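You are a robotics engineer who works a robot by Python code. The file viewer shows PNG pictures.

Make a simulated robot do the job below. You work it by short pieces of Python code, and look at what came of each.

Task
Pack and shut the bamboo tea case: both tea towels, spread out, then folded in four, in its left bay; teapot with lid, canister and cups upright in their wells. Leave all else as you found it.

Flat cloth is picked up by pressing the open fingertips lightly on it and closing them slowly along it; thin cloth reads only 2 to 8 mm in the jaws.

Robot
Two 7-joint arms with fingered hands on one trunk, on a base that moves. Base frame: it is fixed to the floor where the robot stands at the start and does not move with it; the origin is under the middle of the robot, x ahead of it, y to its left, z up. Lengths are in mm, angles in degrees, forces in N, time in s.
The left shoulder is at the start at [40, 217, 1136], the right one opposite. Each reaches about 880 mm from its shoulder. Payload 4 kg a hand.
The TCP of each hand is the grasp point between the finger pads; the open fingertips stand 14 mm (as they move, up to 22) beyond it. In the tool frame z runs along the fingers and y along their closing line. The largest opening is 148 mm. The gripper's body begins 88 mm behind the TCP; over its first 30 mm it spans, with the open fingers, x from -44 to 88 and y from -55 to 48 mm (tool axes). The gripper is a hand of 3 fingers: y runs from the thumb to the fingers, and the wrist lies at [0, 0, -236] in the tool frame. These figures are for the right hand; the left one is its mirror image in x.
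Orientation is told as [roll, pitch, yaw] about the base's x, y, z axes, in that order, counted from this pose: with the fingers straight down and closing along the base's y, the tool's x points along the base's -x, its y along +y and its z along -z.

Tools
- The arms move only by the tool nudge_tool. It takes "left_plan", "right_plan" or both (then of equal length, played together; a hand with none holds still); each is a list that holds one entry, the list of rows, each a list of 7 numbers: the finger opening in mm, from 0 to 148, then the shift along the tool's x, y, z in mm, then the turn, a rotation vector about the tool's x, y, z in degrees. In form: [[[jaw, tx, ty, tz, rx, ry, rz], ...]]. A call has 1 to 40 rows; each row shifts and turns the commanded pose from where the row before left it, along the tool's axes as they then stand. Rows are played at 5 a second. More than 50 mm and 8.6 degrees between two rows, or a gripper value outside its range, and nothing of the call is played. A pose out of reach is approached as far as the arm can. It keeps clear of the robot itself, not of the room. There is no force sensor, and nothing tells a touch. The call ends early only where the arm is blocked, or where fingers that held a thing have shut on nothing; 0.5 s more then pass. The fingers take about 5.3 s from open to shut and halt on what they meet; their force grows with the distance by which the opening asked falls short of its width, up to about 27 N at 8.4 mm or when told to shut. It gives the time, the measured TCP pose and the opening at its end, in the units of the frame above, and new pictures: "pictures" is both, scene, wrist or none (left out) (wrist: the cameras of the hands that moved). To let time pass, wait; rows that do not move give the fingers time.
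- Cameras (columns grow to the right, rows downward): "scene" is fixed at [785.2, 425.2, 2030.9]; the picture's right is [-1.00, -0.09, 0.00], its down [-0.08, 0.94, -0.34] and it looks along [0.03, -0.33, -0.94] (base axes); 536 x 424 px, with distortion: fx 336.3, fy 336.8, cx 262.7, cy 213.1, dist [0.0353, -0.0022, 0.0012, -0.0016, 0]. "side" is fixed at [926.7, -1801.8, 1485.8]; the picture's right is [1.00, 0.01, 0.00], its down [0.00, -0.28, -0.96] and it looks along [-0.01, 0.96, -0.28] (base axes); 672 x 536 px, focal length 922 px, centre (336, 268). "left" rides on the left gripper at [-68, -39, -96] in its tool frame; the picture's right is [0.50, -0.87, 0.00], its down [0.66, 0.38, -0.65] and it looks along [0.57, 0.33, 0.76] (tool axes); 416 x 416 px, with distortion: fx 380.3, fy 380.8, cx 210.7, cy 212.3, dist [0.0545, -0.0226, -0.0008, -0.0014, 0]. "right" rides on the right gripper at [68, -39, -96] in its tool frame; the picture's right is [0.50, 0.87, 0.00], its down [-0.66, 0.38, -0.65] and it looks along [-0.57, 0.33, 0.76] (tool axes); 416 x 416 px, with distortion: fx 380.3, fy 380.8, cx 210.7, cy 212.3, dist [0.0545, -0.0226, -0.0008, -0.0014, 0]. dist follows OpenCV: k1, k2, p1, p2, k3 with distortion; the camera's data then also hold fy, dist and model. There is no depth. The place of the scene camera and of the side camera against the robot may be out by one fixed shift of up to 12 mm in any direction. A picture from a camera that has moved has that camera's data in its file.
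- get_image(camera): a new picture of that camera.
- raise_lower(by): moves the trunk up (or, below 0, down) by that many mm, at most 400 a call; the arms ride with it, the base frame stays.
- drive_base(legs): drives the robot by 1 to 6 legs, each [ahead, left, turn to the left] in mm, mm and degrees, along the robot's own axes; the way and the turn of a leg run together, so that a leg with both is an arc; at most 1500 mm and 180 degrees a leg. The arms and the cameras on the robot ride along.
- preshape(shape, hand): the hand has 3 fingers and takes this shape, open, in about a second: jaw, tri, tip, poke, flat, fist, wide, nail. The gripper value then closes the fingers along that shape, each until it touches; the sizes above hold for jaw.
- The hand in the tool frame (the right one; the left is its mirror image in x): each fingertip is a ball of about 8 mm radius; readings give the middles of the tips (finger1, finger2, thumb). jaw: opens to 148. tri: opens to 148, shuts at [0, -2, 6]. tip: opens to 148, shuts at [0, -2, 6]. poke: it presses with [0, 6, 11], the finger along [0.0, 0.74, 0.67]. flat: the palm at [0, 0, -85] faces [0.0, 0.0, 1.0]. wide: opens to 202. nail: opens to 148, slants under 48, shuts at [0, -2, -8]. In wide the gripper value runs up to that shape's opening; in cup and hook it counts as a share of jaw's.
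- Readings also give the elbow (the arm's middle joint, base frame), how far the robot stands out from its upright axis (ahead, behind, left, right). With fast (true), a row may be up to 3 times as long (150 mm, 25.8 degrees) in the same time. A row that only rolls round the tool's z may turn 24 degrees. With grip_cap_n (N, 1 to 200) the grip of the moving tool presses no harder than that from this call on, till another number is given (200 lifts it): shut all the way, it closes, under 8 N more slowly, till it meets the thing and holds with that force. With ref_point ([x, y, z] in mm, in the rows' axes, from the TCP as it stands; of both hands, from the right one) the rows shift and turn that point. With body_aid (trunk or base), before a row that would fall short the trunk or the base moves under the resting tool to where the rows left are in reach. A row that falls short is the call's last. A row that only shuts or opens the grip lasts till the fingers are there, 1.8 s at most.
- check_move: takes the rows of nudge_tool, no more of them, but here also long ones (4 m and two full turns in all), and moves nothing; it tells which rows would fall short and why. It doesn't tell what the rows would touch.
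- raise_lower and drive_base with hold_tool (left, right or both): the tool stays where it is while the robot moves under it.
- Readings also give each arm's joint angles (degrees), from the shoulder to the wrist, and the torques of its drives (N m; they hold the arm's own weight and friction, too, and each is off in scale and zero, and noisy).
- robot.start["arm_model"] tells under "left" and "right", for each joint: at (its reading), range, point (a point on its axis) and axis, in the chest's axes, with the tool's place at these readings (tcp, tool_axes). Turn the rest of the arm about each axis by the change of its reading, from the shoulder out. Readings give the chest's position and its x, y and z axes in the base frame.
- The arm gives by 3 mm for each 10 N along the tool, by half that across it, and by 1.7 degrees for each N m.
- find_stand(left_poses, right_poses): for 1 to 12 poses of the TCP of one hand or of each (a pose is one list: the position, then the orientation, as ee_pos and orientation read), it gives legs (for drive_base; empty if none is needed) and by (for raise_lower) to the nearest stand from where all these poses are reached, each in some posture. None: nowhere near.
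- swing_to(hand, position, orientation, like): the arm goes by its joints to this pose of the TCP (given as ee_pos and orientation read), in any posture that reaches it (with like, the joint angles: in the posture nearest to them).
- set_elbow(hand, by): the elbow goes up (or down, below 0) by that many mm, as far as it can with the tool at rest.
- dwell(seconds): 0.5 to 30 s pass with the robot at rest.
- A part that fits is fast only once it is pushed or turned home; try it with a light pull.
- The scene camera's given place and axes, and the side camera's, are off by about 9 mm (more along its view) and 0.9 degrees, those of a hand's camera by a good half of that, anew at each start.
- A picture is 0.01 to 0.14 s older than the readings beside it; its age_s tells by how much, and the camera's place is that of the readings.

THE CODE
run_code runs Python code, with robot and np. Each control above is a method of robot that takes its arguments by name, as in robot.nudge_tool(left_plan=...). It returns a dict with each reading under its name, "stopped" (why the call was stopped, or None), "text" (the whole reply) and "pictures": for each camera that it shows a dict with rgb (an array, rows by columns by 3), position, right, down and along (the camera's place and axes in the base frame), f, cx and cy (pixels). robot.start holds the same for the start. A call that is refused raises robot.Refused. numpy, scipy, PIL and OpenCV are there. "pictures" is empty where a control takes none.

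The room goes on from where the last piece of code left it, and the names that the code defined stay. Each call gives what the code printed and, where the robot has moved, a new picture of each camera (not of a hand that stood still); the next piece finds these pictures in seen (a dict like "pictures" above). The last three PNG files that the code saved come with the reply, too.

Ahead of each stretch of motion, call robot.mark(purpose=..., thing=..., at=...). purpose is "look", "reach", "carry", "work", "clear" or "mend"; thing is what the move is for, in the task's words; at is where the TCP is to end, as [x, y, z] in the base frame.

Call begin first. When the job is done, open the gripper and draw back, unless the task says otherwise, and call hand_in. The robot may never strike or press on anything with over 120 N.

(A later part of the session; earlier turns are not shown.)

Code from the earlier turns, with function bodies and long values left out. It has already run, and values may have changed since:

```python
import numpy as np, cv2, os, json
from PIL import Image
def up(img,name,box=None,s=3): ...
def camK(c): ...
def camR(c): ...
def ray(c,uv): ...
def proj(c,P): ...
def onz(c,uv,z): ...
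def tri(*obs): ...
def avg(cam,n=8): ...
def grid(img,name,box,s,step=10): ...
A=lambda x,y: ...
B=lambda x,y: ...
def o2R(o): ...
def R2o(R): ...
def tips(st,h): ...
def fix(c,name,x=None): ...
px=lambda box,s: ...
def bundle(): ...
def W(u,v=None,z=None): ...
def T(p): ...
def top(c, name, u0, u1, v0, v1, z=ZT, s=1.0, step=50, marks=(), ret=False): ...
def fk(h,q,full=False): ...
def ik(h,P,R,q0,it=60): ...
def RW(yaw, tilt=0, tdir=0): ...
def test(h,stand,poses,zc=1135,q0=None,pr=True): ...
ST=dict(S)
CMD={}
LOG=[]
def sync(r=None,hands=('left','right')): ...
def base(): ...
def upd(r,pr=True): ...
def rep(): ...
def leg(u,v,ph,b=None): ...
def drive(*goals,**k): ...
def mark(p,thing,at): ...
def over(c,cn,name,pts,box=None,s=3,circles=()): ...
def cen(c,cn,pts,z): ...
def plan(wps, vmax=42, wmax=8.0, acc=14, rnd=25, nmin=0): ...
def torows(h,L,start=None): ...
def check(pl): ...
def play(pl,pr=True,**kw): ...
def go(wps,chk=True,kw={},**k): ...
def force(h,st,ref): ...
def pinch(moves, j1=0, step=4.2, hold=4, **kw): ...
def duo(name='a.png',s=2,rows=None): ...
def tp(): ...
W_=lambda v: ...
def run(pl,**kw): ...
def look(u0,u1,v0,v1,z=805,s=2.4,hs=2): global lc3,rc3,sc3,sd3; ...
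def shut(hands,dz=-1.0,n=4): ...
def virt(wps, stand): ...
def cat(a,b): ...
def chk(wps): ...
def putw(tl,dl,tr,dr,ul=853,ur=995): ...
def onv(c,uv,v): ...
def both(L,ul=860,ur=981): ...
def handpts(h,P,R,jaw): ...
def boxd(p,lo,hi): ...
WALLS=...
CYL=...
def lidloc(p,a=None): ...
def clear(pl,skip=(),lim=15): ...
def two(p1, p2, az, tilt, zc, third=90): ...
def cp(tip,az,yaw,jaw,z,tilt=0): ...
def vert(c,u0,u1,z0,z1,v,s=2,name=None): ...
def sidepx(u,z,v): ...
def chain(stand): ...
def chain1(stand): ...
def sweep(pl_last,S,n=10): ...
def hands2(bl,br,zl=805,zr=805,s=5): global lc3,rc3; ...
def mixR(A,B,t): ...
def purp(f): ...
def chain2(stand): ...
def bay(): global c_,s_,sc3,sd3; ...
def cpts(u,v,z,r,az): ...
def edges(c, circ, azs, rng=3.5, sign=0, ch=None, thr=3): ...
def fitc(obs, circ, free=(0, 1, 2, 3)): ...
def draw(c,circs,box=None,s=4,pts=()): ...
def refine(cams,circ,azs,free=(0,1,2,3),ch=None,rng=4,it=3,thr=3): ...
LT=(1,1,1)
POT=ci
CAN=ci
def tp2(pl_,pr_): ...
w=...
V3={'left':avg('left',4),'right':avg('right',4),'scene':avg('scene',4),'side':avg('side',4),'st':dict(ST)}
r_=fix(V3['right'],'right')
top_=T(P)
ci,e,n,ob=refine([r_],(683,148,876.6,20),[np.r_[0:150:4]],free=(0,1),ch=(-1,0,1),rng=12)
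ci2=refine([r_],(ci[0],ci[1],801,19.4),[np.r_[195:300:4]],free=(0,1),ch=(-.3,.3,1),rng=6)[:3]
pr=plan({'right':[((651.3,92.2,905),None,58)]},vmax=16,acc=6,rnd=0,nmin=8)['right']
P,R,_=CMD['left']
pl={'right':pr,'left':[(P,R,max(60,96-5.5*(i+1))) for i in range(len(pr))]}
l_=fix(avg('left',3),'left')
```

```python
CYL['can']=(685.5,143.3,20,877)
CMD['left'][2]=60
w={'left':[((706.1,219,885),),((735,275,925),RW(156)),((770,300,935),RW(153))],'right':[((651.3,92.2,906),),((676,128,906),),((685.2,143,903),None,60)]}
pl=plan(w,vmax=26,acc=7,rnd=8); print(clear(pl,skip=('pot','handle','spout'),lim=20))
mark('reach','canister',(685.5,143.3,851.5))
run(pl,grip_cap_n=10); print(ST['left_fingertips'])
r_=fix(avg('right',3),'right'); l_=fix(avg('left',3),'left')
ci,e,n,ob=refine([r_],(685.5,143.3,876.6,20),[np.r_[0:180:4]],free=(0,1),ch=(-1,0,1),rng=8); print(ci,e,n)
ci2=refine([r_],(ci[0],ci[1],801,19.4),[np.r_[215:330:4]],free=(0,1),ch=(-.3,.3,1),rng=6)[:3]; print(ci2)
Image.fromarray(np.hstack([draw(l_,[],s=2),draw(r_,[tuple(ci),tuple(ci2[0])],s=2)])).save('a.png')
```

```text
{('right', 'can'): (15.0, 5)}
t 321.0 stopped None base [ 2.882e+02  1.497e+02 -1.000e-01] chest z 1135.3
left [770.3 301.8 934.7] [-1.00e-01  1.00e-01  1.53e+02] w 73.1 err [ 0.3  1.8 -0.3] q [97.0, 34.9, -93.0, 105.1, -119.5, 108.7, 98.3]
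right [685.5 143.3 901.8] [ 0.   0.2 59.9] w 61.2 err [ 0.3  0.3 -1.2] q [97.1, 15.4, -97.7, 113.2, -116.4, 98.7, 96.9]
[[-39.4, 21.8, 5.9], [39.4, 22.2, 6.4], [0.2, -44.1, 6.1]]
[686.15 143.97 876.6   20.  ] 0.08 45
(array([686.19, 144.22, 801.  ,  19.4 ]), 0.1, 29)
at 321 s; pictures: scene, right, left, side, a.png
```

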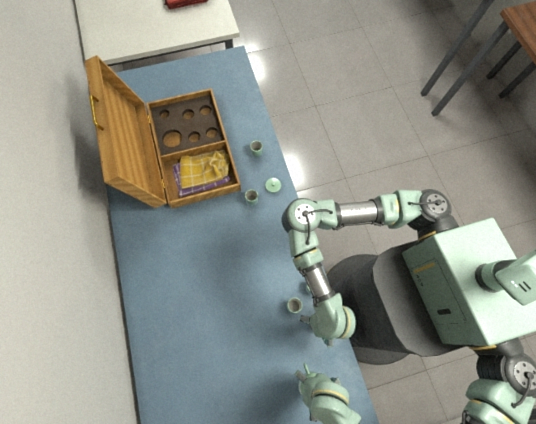

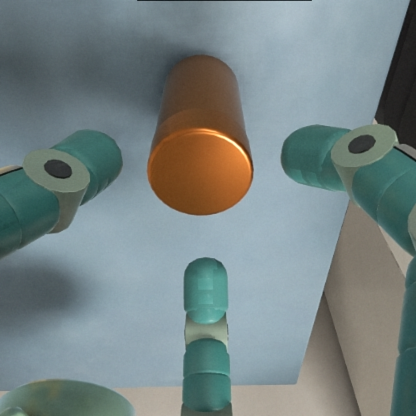

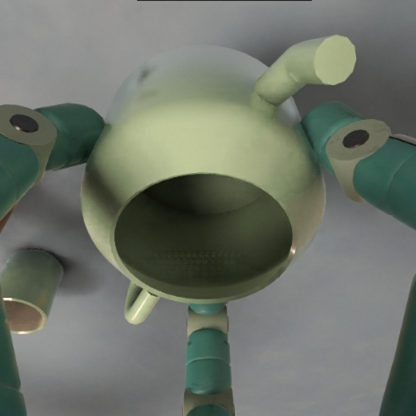

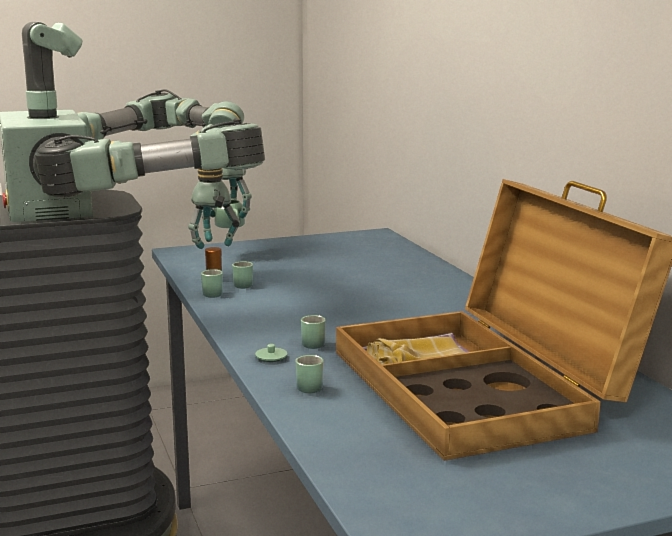

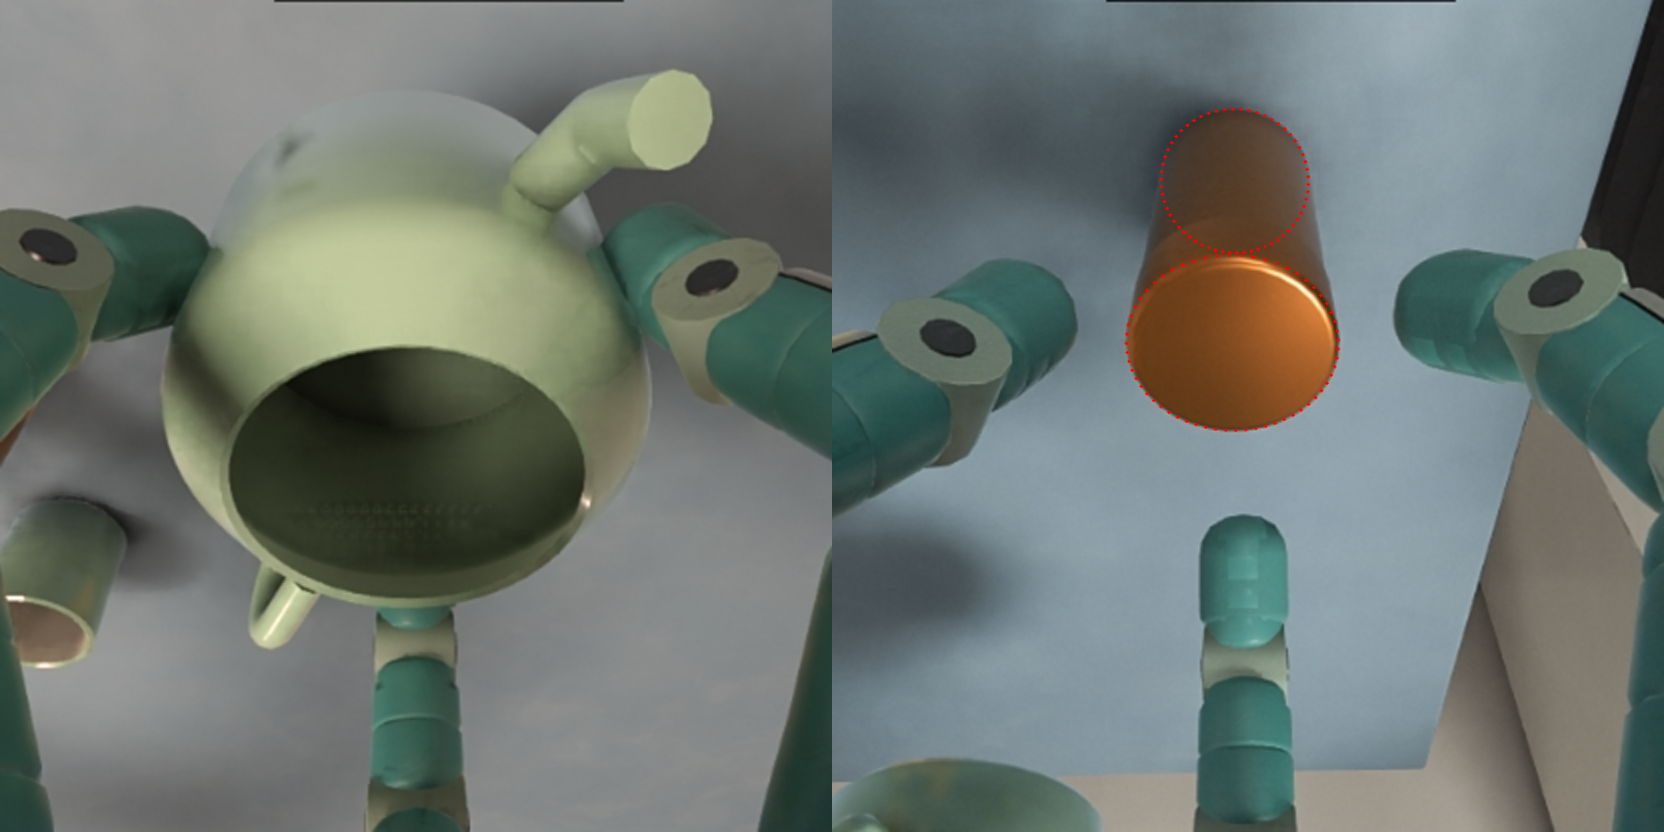

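```python
run(plan({'right':[((685.7,144.3,852.3),None,56)]},vmax=16,acc=6,rnd=0))
r_=fix(avg('right',3),'right')
try:
    ci,e,n,ob=refine([r_],(686.15,144.1,876.6,20),[np.r_[0:180:4]],free=(0,1),ch=(-1,0,1),rng=8); print(ci,e,n)
    ci2=refine([r_],(ci[0],ci[1],801,19.4),[np.r_[215:330:4]],free=(0,1),ch=(-.3,.3,1),rng=6)[:3]; print(ci2)
except Exception as e: print(e)
print(T(tips(ST,'right')).mean(0))
```

```text
t 322.6 stopped None base [ 2.883e+02  1.498e+02 -1.000e-01] chest z 1135.3
left [770.3 302.  934.8] [  0.   0. 153.] w 73.1 err [ 0.3  2.  -0.2] q [97.0, 34.9, -93.0, 105.0, -119.4, 108.7, 98.2]
right [685.7 144.4 851.7] [ 0.   0.1 59.8] w 55.3 err [-0.   0.1 -0.6] q [91.9, 14.8, -101.1, 112.4, -121.4, 95.3, 99.1]
[686.01 143.32 876.6   20.  ] 0.29 45
(array([686.11, 144.12, 801.  ,  19.4 ]), 0.1, 29)
[685.73089085 143.64408719 846.06772244]
at 323 s; pictures: scene, right, side
```

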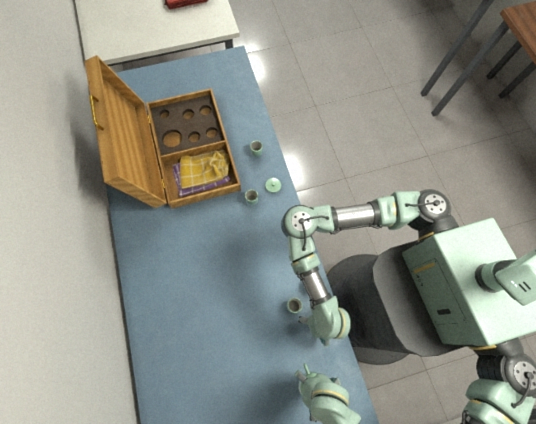

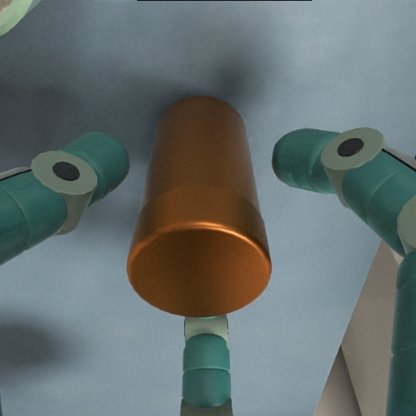

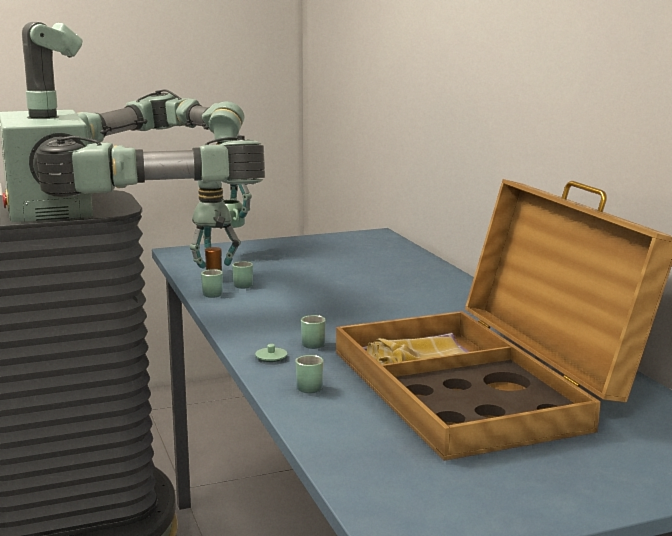

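```python
P,R,_=CMD['right']
run({'right':[(P,R,j) for j in(51,46,42,38,33,28,24,24)]},grip_cap_n=8); print(ST['right_fingertips'])
def inhand(h,c,circ,azs,ch,free=(0,1),rng=6):
    ci,e,n,ob=refine([c],circ,[azs],free=free,ch=ch,rng=rng)
    P=T(np.array(ST[h+'_ee_pos'])); return ci,(ci[:3]-P).round(2),e,n
r_=fix(avg('right',3),'right')
print(inhand('right',r_,(686,144,876.6,20),np.r_[0:180:4],(-1,0,1))); print(inhand('right',r_,(686,144,801,19.4),np.r_[215:330:4],(-.3,.3,1)))
S4=(348,-860,0)
fin={'left':[((1000,-716,938),RW(150))],'right':[((925,-905,960),RW(45))]}
pre=virt(fin,S4)
w={'left':[((800,300,936),),pre['left'][0]],'right':[((686,144,915),),pre['right'][0]]}
pl=plan(w,rnd=14); print(check(pl)[:200],len(pl['left'])); print(clear(sweep({h:pl[h][-1] for h in pl},S4,40),lim=70,skip=('can','pot','handle','spout')))
```

```text
t 324.9 stopped None base [ 2.883e+02  1.498e+02 -1.000e-01] chest z 1135.3
left [770.3 302.  934.8] [  0.   0. 153.] w 73.1 err [ 0.3  2.  -0.2] q [97.0, 34.9, -93.0, 105.0, -119.4, 108.7, 98.2]
right [685.8 144.3 851.5] [-0.1  0.2 59.9] w 40.2 err [ 0.1  0.  -0.8] q [91.9, 14.8, -101.1, 112.4, -121.4, 95.3, 99.0]
[[21.3, 11.6, 5.4], [-20.9, 11.6, 5.6], [0.0, -27.2, 4.8]]
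(array([686.79, 142.83, 876.6 ,  20.  ]), array([ 1.01, -1.51, 25.1 ]), 0.29, 45)
(array([686.84, 143.71, 801.  ,  19.4 ]), array([  1.06,  -0.63, -50.5 ]), 0.12, 29)
every row is in reach
left fingertips at the last pose, as now bent (base frame): [[723.0, 606.0, 932.0], [799.0, 596.0, 932.0], [770.0, 667.0, 932.0]]
right fingertips at the last pose, as now bent ( 8
{}
at 325 s; pictures: scene, right, side
```

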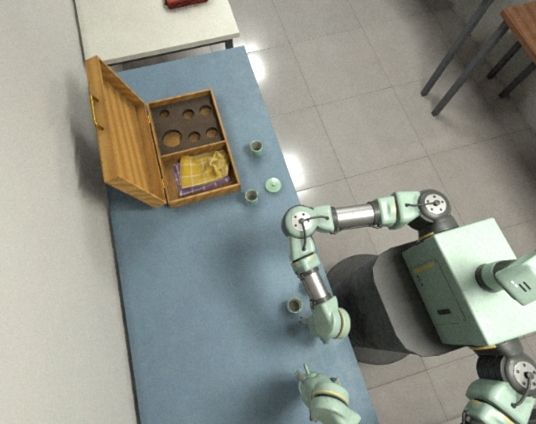

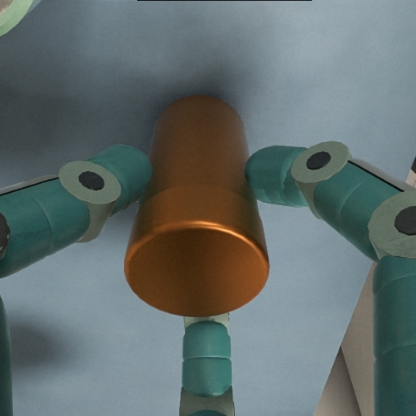

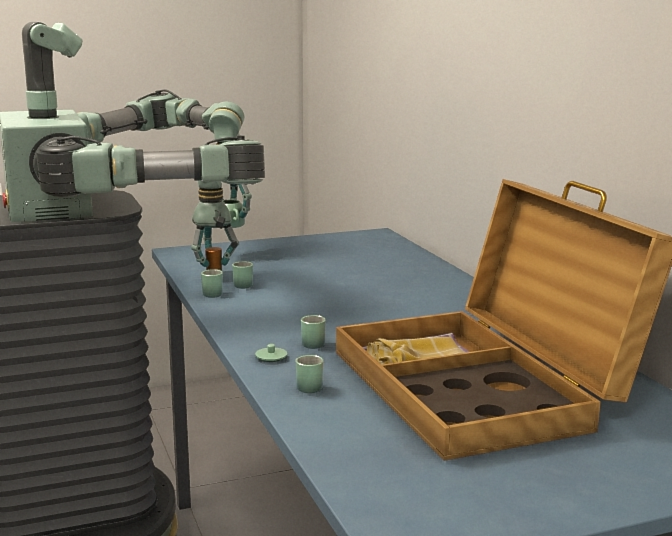

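```python
for k in('can','pot','handle','spout'): CYL.pop(k)
mark('carry','teapot and canister',(1009,-714,846))
run(plan(w,vmax=36,acc=9,rnd=14)); drive(S4)
V4={'left':avg('left',5),'right':avg('right',5),'scene':avg('scene',4),'side':avg('side',4),'st':dict(ST)}
l_=fix(V4['left'],'left'); r_=fix(V4['right'],'right')
WL={'P':(1009.2,-714.1,826.6,41.35),'C':(1016.5,-839.9,826.6,20.5),'1':(919.9,-695.7,826.6,25.25),'2':(846.3,-695.3,826.6,25.25),'3':(919.6,-810.7,826.6,25.25),'4':(845.4,-810.5,826.6,25.25)}
Image.fromarray(draw(l_,WL.values(),s=3)).save('a.png'); Image.fromarray(draw(r_,WL.values(),s=3)).save('b.png')
```

```text
t 327.8 stopped None base [ 2.882e+02  1.497e+02 -1.000e-01] chest z 1135.3
left [941.9 294.  937.6] [1.000e-01 2.000e-01 1.497e+02] w 73.1 err [ 1.5  0.8 -0.4] q [97.2, 13.3, -99.3, 47.5, -114.2, 107.7, 58.9]
right [865.8 104.  959.3] [-0.   0.4 45.3] w 39.9 err [ 0.6 -0.2 -0.7] q [102.7, 11.7, -101.4, 70.0, -108.3, 104.4, 68.5]
t 333.1 stopped None base [ 346.6 -845.1    0. ] chest z 1135.3
left [1002.8 -696.5  937.6] [1.0e-01 2.0e-01 1.5e+02] w 73.1 err [0. 0. 0.] q [97.2, 13.3, -99.3, 47.4, -114.2, 107.7, 58.8]
right [ 927.6 -886.4  959.7] [ 0.1  0.2 44.9] w 39.5 err [0. 0. 0.] q [102.6, 11.9, -101.2, 70.2, -108.3, 104.2, 69.1]
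at 333 s; pictures: scene, right, left, side, a.png, b.png
```

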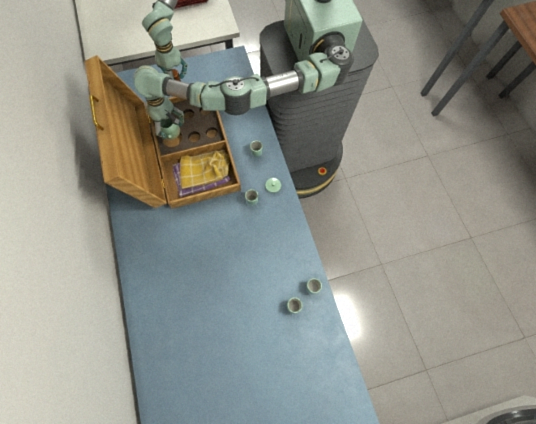

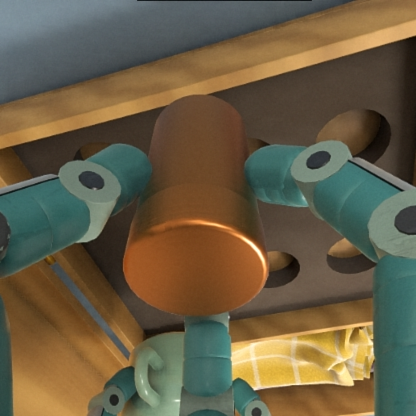

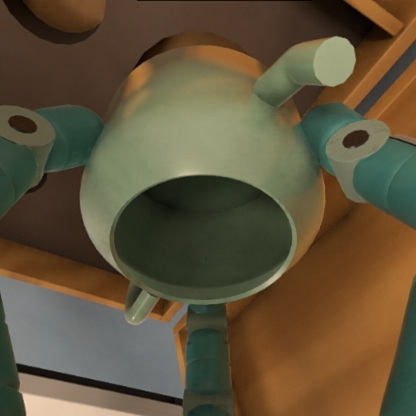

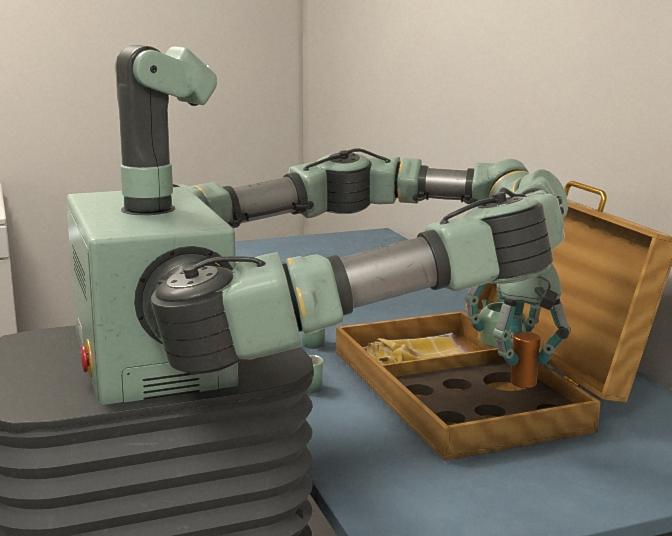

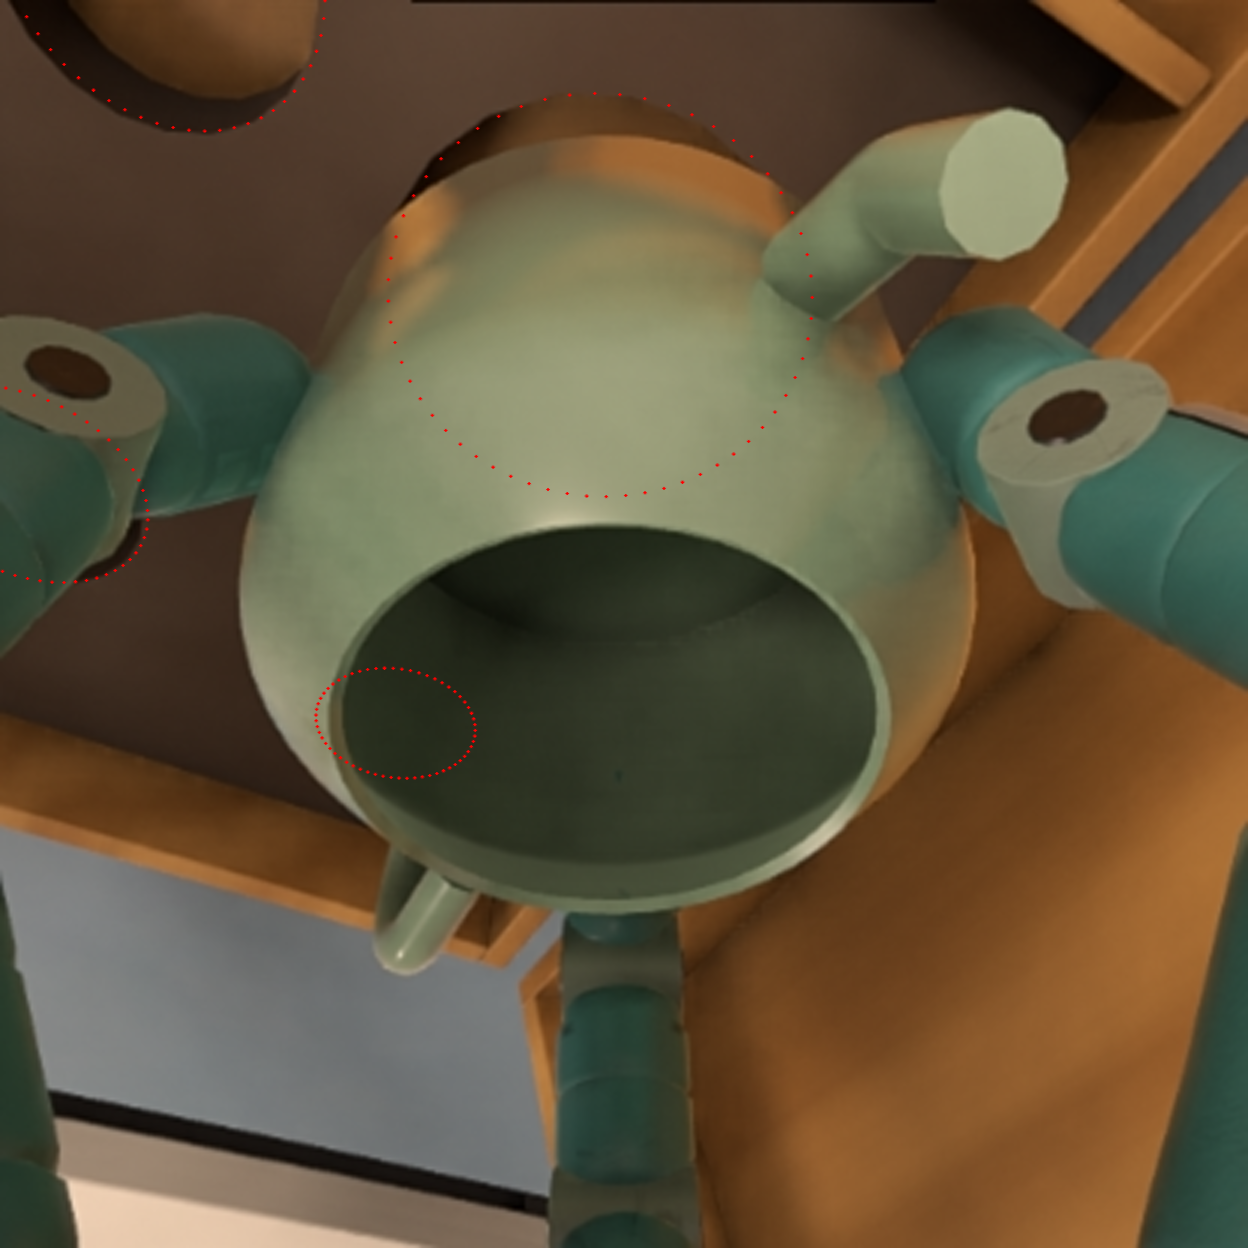

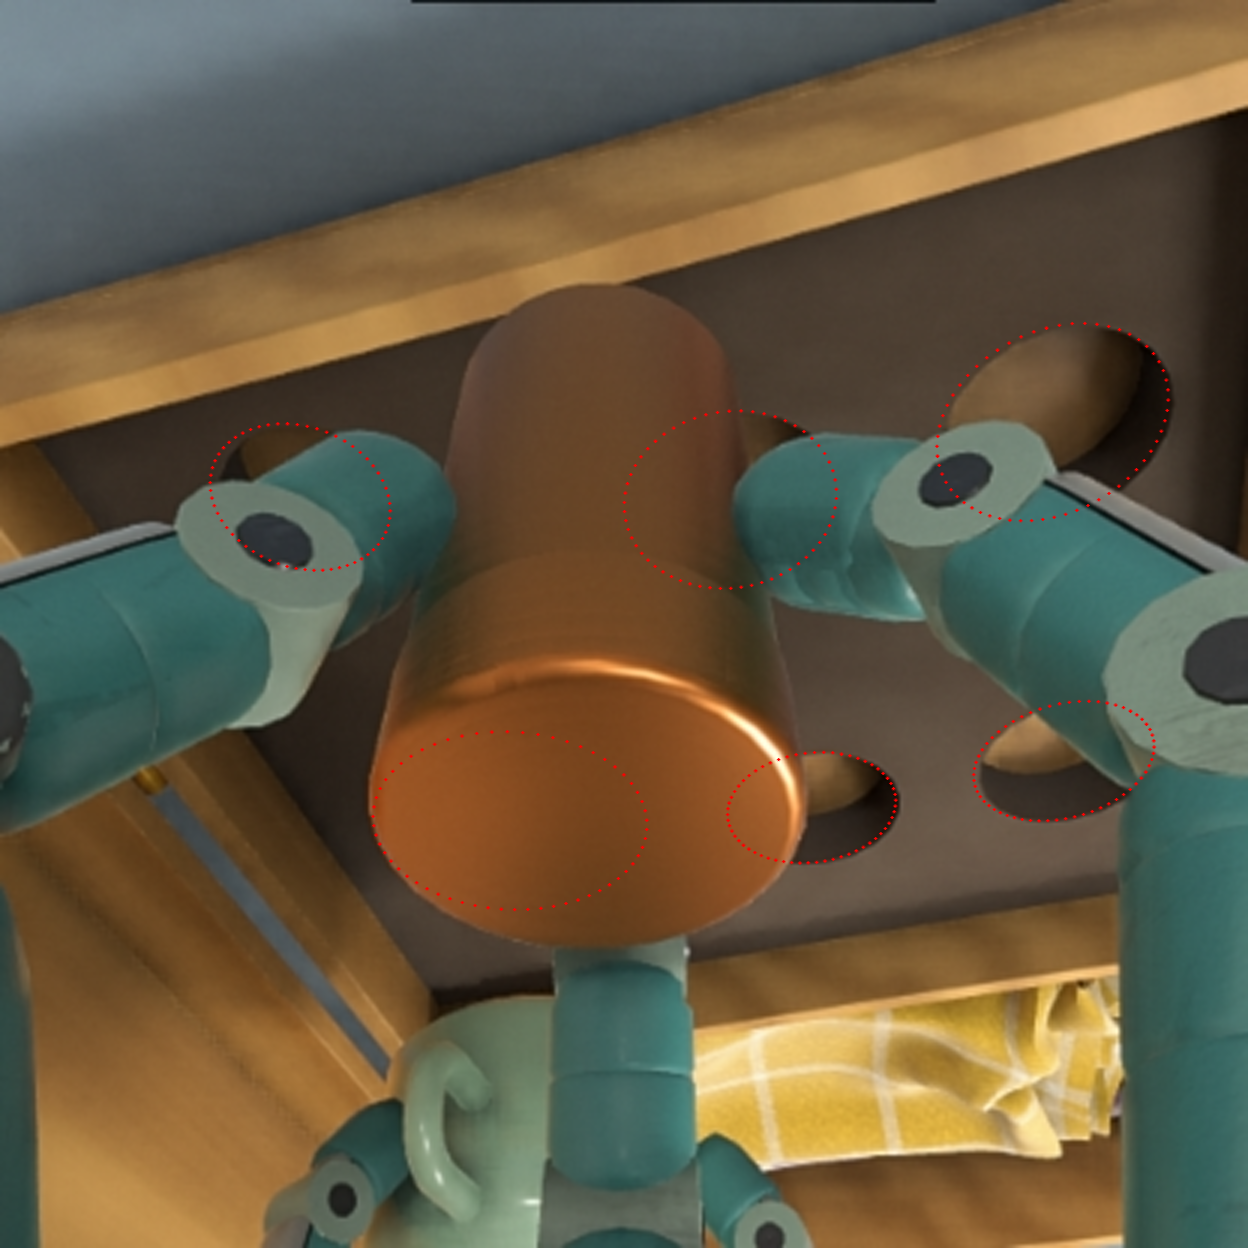

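```python
def wfit(c,k,azs,free=(0,1),rng=4):
    ci,e,n,ob=refine([c],WL[k],[azs],free=free,ch=None,rng=rng,thr=1.2); return ci,e,n,ob
obs={}
for nm,c,k,az in(('L',l_,'P',np.r_[88:165:3]),('L',l_,'1',np.r_[-130:60:4]),('R',r_,'4',np.r_[110:380:4]),('R',r_,'2',np.r_[-20:170:4]),('R',r_,'1',np.r_[50:270:4]),('R',r_,'C',np.r_[240:350:4])):
    ci,e,n,ob=wfit(c,k,az,free=(0,1,3) if len(az)>40 else (0,1)); print(nm,k,ci,e,n); obs[nm+k]=ob
print(fitc(obs['L1']+obs['R1'],WL['1']))
P=T(np.array(ST['left_ee_pos']))
print(inhand('left',l_,(P[0],P[1],P[2]+20.6,26.4),np.r_[0:360:4],LT,free=(0,1,2)))
b_=refine([l_],(P[0],P[1],P[2]-39.2,39.7),[np.r_[85:160:3]],free=(0,1),rng=5); print(b_[0]-np.r_[P,0],b_[1:3])
Image.fromarray(draw(l_,[tuple(b_[0])],(90,0,320,150),6,[obs['LP'][0][1],b_[3][0][1]])).save('a.png')
```

```text
L P [1007.91 -715.03  826.6    41.35] 0.3 26
L 1 [ 918.9  -696.77  826.6    25.25] 0.12 37
R 4 [ 844.38 -809.48  826.6    25.18] 0.11 60
R 2 [ 845.04 -694.08  826.6    24.77] 0.1 47
R 1 [ 918.88 -694.83  826.6    25.27] 0.09 51
R C [1014.35 -838.83  826.6    20.5 ] 0.18 23
(array([ 919.  , -696.22,  827.73,   25.27]), 0.11, 88)
(array([1002.56, -696.53,  958.11,   26.4 ]), array([-0.27, -0.06, 20.51]), 0.2, 86)
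[ -0.26304248  -1.00454579 -39.2         39.7       ] (0.09, 25)
at 333 s; pictures: a.png
```

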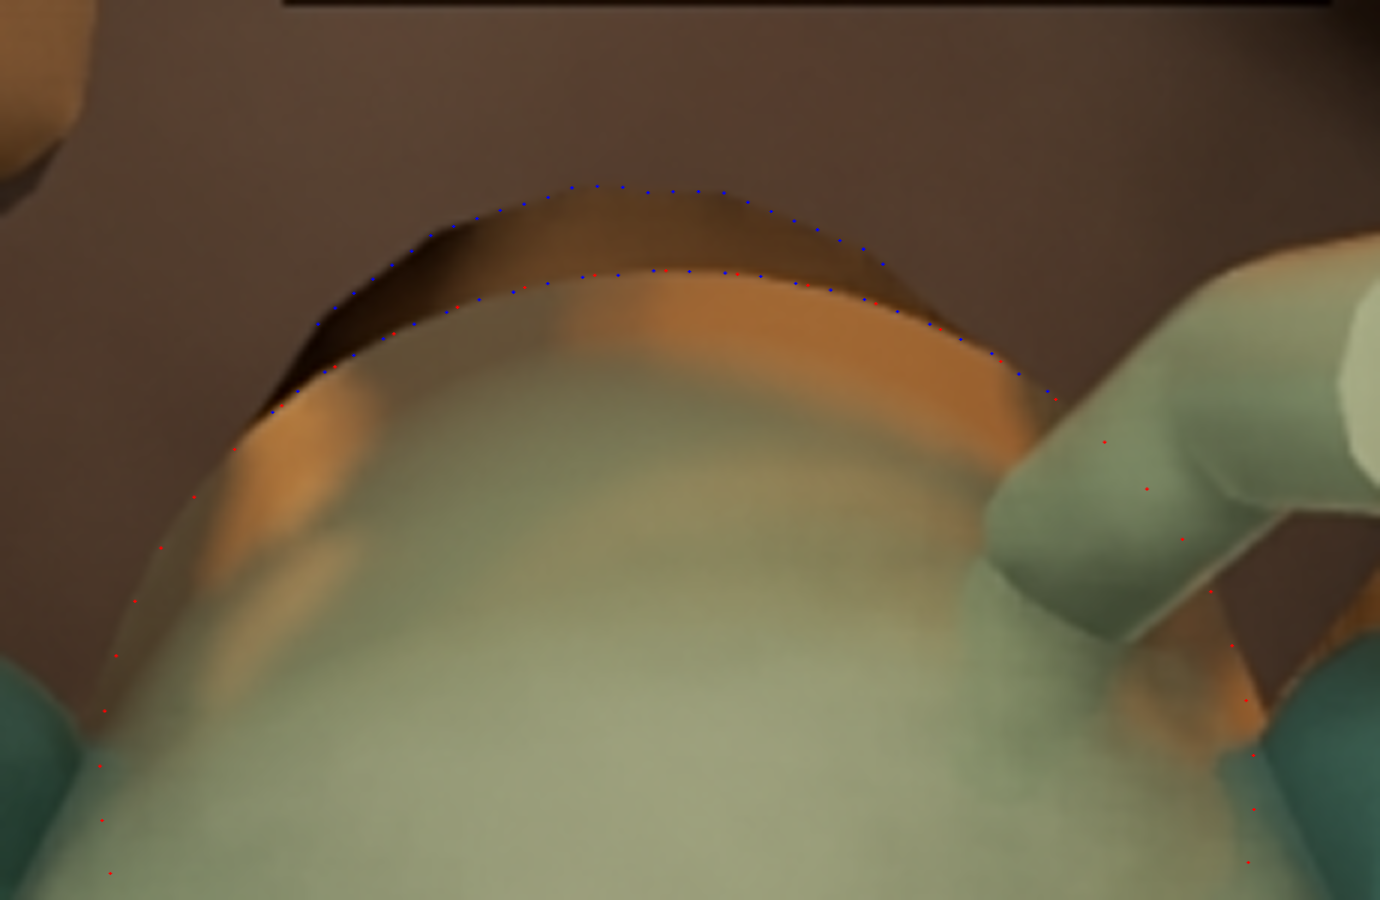

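```python
import inspect
rep()
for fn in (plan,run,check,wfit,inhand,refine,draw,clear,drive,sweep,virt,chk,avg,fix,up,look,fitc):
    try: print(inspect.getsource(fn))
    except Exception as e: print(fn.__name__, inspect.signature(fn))
print(WL, CYL, WALLS)
```

```text
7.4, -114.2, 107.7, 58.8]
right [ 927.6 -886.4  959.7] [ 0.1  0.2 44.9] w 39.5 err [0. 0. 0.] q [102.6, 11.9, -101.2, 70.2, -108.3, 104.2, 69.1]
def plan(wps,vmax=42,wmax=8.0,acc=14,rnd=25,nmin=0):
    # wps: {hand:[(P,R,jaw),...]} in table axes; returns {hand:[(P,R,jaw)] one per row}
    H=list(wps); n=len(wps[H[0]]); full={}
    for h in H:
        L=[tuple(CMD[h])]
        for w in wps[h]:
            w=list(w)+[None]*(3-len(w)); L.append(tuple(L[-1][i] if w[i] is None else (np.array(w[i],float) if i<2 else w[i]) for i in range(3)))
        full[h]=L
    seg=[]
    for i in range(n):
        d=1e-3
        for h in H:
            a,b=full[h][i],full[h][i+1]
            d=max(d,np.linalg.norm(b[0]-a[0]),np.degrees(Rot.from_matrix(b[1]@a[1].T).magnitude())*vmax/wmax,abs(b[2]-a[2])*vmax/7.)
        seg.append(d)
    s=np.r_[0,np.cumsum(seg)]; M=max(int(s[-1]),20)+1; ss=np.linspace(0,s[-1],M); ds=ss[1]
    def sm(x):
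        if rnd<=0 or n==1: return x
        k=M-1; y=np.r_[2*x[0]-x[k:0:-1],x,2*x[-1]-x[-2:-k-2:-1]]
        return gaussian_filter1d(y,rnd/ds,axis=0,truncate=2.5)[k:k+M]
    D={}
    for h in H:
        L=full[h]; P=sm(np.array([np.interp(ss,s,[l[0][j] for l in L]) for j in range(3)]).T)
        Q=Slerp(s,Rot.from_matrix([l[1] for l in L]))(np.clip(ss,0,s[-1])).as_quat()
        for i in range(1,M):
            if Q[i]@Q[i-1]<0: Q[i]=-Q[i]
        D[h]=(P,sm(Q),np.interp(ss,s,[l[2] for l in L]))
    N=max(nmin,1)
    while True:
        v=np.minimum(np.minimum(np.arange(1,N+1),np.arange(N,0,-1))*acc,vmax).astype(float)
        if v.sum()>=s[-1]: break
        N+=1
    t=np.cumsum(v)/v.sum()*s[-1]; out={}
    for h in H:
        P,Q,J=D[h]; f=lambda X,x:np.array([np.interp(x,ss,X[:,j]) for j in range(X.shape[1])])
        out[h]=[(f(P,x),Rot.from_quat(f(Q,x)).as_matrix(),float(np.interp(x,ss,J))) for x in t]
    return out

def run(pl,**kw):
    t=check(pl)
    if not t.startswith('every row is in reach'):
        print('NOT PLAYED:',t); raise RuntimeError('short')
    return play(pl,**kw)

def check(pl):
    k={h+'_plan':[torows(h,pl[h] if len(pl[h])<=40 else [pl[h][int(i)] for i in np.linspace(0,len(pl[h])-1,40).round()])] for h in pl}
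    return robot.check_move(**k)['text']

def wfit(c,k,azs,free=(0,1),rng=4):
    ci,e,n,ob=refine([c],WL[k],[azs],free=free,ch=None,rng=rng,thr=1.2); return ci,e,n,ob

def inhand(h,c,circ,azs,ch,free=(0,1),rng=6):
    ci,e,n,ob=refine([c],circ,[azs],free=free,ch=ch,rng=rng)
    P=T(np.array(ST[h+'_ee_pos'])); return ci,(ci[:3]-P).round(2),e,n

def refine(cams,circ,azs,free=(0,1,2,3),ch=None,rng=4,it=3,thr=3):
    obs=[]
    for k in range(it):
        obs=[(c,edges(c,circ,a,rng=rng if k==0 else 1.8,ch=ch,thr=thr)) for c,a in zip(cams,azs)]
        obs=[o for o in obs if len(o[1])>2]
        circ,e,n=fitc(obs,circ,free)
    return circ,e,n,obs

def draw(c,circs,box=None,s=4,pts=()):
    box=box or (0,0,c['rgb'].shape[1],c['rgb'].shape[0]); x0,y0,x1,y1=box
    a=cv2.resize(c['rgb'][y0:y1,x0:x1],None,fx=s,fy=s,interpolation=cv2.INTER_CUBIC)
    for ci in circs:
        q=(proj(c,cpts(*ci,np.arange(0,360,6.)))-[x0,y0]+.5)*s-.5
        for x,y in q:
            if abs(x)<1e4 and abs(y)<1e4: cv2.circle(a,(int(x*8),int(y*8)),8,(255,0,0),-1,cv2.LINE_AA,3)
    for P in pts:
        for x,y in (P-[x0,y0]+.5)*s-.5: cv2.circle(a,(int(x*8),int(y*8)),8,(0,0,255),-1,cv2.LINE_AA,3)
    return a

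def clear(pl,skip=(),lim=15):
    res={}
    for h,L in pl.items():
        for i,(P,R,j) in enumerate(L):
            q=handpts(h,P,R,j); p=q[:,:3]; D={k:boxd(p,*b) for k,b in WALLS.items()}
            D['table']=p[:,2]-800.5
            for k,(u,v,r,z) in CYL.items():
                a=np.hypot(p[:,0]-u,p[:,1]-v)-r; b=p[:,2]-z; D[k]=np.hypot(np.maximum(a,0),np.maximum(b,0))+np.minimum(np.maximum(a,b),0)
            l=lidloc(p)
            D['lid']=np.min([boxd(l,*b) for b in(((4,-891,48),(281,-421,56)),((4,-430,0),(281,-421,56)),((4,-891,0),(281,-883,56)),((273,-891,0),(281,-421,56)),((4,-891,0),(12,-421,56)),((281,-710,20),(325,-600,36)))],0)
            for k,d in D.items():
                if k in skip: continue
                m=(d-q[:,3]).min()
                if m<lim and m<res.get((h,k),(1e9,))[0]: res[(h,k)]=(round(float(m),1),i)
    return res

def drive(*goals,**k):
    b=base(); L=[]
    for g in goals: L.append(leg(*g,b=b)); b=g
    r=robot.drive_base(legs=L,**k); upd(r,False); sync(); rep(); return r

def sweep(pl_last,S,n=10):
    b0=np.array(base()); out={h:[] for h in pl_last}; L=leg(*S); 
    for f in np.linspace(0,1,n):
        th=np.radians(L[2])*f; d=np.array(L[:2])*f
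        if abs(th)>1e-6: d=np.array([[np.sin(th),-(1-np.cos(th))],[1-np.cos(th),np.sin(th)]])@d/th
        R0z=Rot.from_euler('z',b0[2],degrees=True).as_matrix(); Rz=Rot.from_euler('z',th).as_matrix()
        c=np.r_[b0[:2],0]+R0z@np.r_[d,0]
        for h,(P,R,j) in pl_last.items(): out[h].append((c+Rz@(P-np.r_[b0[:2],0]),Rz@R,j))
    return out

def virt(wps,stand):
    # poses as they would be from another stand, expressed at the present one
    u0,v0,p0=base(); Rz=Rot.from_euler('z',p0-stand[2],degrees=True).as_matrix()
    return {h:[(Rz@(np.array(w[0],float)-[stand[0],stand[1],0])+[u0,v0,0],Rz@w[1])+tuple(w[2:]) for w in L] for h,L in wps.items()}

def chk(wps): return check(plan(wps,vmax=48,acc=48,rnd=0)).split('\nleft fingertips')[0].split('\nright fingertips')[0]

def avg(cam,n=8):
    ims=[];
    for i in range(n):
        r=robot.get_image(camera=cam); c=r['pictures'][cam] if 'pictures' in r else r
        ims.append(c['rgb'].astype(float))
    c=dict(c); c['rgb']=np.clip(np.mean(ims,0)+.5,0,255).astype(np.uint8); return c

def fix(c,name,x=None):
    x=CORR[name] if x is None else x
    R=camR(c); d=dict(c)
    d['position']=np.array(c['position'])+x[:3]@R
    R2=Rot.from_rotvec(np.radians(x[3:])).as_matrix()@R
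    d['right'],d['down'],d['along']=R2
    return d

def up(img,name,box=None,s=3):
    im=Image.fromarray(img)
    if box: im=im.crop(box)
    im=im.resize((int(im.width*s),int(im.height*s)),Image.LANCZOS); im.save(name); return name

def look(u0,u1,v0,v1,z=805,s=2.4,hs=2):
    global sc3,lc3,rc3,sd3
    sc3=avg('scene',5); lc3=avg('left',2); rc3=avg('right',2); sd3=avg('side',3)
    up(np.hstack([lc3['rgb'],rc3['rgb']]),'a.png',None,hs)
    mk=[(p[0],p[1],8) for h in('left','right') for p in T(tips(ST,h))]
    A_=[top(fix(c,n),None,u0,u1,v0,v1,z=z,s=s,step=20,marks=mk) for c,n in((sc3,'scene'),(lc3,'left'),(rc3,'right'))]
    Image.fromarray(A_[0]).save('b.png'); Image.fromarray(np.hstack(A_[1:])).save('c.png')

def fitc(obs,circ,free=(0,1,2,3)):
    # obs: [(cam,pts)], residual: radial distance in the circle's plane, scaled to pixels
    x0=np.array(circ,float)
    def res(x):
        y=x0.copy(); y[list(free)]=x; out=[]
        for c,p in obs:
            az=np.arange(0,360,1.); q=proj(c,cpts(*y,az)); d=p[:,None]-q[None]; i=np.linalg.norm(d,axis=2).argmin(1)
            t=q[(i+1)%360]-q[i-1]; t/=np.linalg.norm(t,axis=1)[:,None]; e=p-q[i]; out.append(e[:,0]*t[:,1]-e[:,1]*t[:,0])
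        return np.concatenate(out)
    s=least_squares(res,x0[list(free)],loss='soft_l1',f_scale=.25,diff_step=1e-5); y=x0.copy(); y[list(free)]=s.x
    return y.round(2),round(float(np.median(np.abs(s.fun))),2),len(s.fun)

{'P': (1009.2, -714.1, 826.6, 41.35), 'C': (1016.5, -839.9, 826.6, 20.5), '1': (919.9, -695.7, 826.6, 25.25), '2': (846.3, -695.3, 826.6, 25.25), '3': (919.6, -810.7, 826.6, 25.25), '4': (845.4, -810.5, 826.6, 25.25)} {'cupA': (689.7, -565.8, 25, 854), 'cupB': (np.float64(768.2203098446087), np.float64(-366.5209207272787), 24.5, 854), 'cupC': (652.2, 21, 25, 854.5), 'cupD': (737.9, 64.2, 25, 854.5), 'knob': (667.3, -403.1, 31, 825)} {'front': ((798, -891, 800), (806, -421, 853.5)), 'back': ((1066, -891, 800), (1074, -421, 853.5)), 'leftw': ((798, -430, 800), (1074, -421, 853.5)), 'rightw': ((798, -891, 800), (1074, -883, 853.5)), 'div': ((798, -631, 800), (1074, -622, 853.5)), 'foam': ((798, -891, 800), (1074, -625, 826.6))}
at 333 s; pictures: none, as the robot has not moved
```

```python
lc=avg('left',6); rc=avg('right',6); sc=avg('scene',4)
WL['P']=(1008,-714.7,826.6,41.35); WL['C']=(1014.5,-839.4,826.6,20.5); WL['1']=(919.0,-696.2,826.6,25.25); WL['2']=(845,-695,826.6,25.25); WL['3']=(918.7,-810.3,826.6,25.25); WL['4']=(844.4,-810.2,826.6,25.25)
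Image.fromarray(draw(fix(lc,'left'),WL.values(),None,2.5)).save('a.png') if False else None
Image.fromarray(draw(fix(lc,'left'),WL.values(),None,2)).save('a.png')
Image.fromarray(draw(fix(rc,'right'),WL.values(),None,2)).save('b.png')
up(sc['rgb'],'c.png',None,2)
rep(); print(CMD['left'][0],CMD['left'][2],CMD['right'][0],CMD['right'][2])
```

```text
t 333.1 stopped None base [ 346.6 -845.1    0. ] chest z 1135.3
left [1002.8 -696.5  937.6] [1.0e-01 2.0e-01 1.5e+02] w 73.1 err [0. 0. 0.] q [97.2, 13.3, -99.3, 47.4, -114.2, 107.7, 58.8]
right [ 927.6 -886.4  959.7] [ 0.1  0.2 44.9] w 39.5 err [0. 0. 0.] q [102.6, 11.9, -101.2, 70.2, -108.3, 104.2, 69.1]
[1002.83304248 -696.46545421  937.6       ] 60.0 [ 927.63243239 -886.42378712  959.7       ] 24.0
at 333 s; pictures: a.png, b.png, c.png
```

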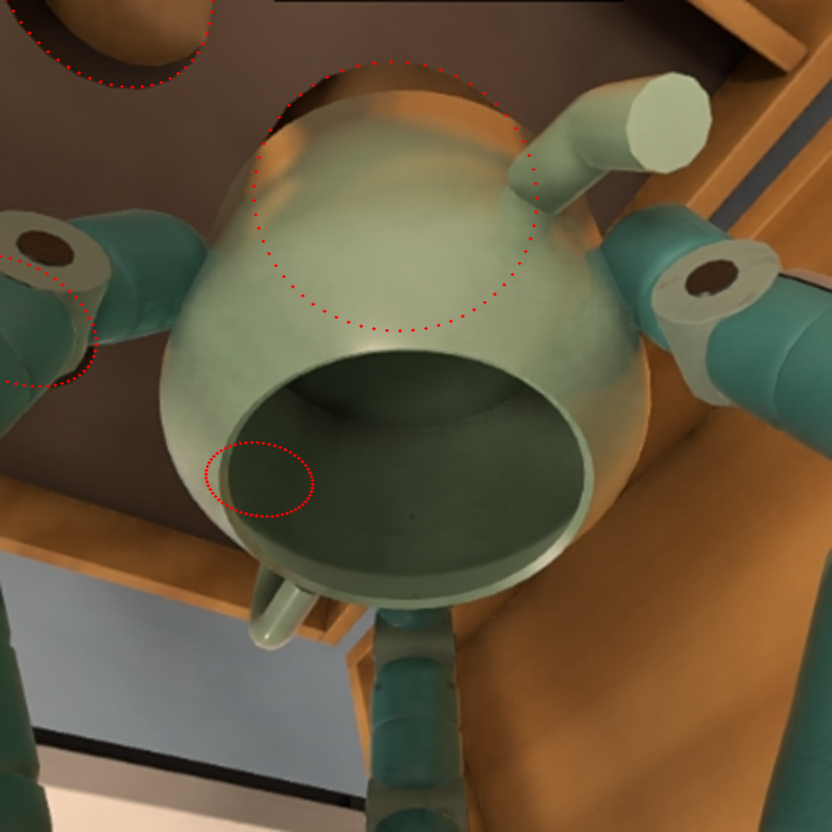

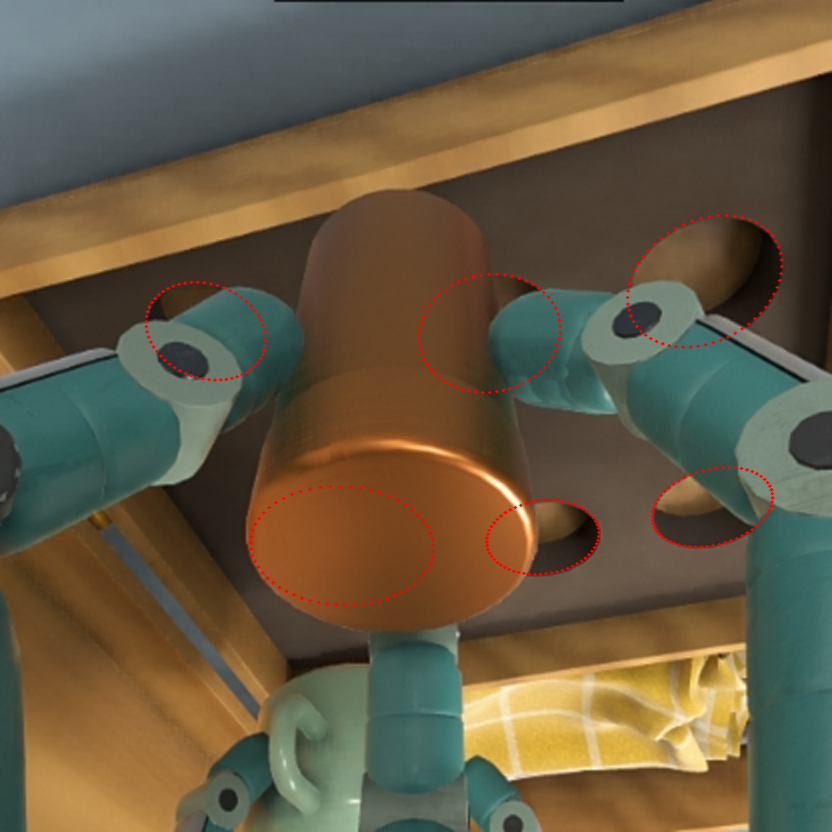

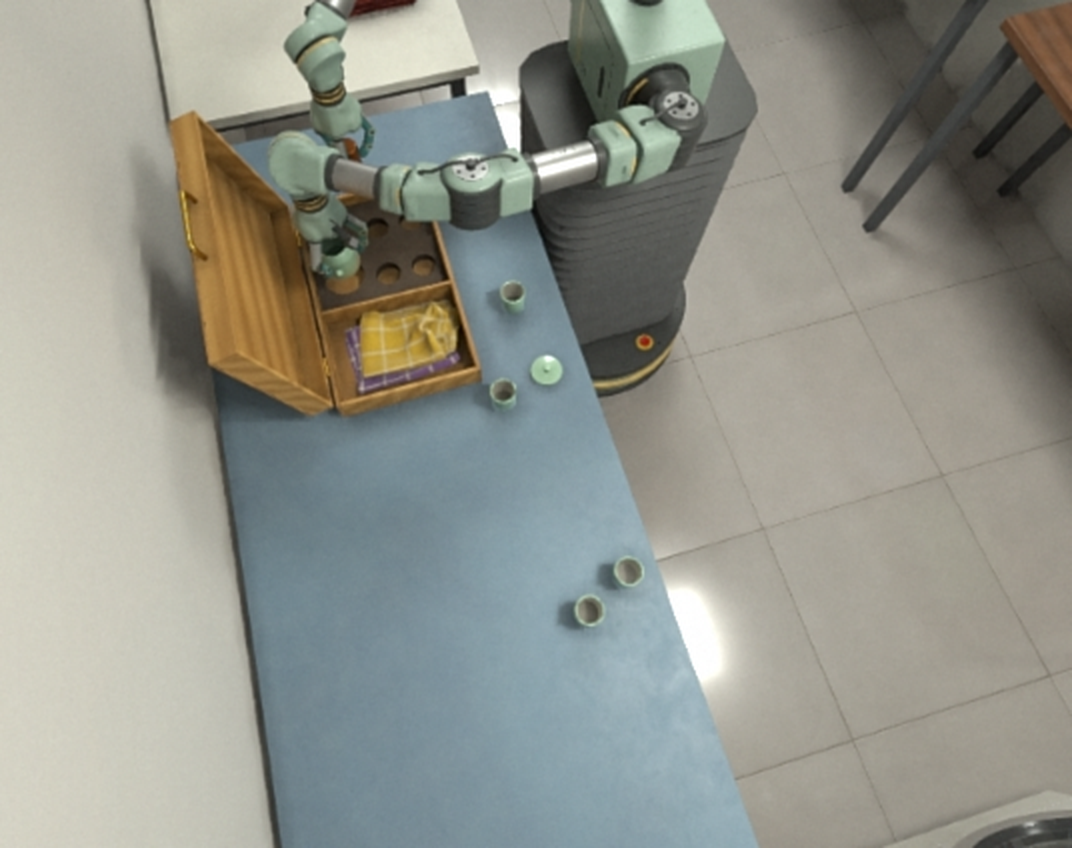

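```python
pl=plan({'left':[((1008.3,-714.2,895),RW(150),60),((1008.3,-714.2,871),RW(150),60)]},vmax=20,acc=7,rnd=10)
print(clear(pl),check(pl)[:200])
print(clear({'left':[(np.array([1008.3,-714.2,845.7]),RW(150),j) for j in (73,90,100)]}))
mark('carry','teapot',(1008.3,-714.2,845.7))
run(pl)
lc=avg('left',6); c=fix(lc,'left')
Image.fromarray(draw(c,[WL['P'],WL['1']],None,2.4 if False else 2)).save('a.png')
```

```text
{} every row is in reach
left fingertips at the last pose, as now bent (base frame): [[1159.0, -306.0, 865.0], [1236.0, -317.0, 865.0], [1207.0, -245.0, 865.0]]
{('left', 'foam'): (5.1, 0)}
t 335.0 stopped None base [ 346.5 -845.2    0. ] chest z 1135.3
left [1008.6 -715.4  871.1] [1.0e-01 1.0e-01 1.5e+02] w 73.1 err [ 0.3 -1.2  0.1] q [90.5, 9.9, -98.7, 42.9, -114.8, 101.3, 61.0]
right [ 927.9 -887.8  959.6] [ 0.1  0.1 44.9] w 39.5 err [ 0.3 -1.4 -0.1] q [102.6, 11.9, -101.2, 70.1, -108.3, 104.2, 69.1]
at 335 s; pictures: scene, left, side, a.png
```

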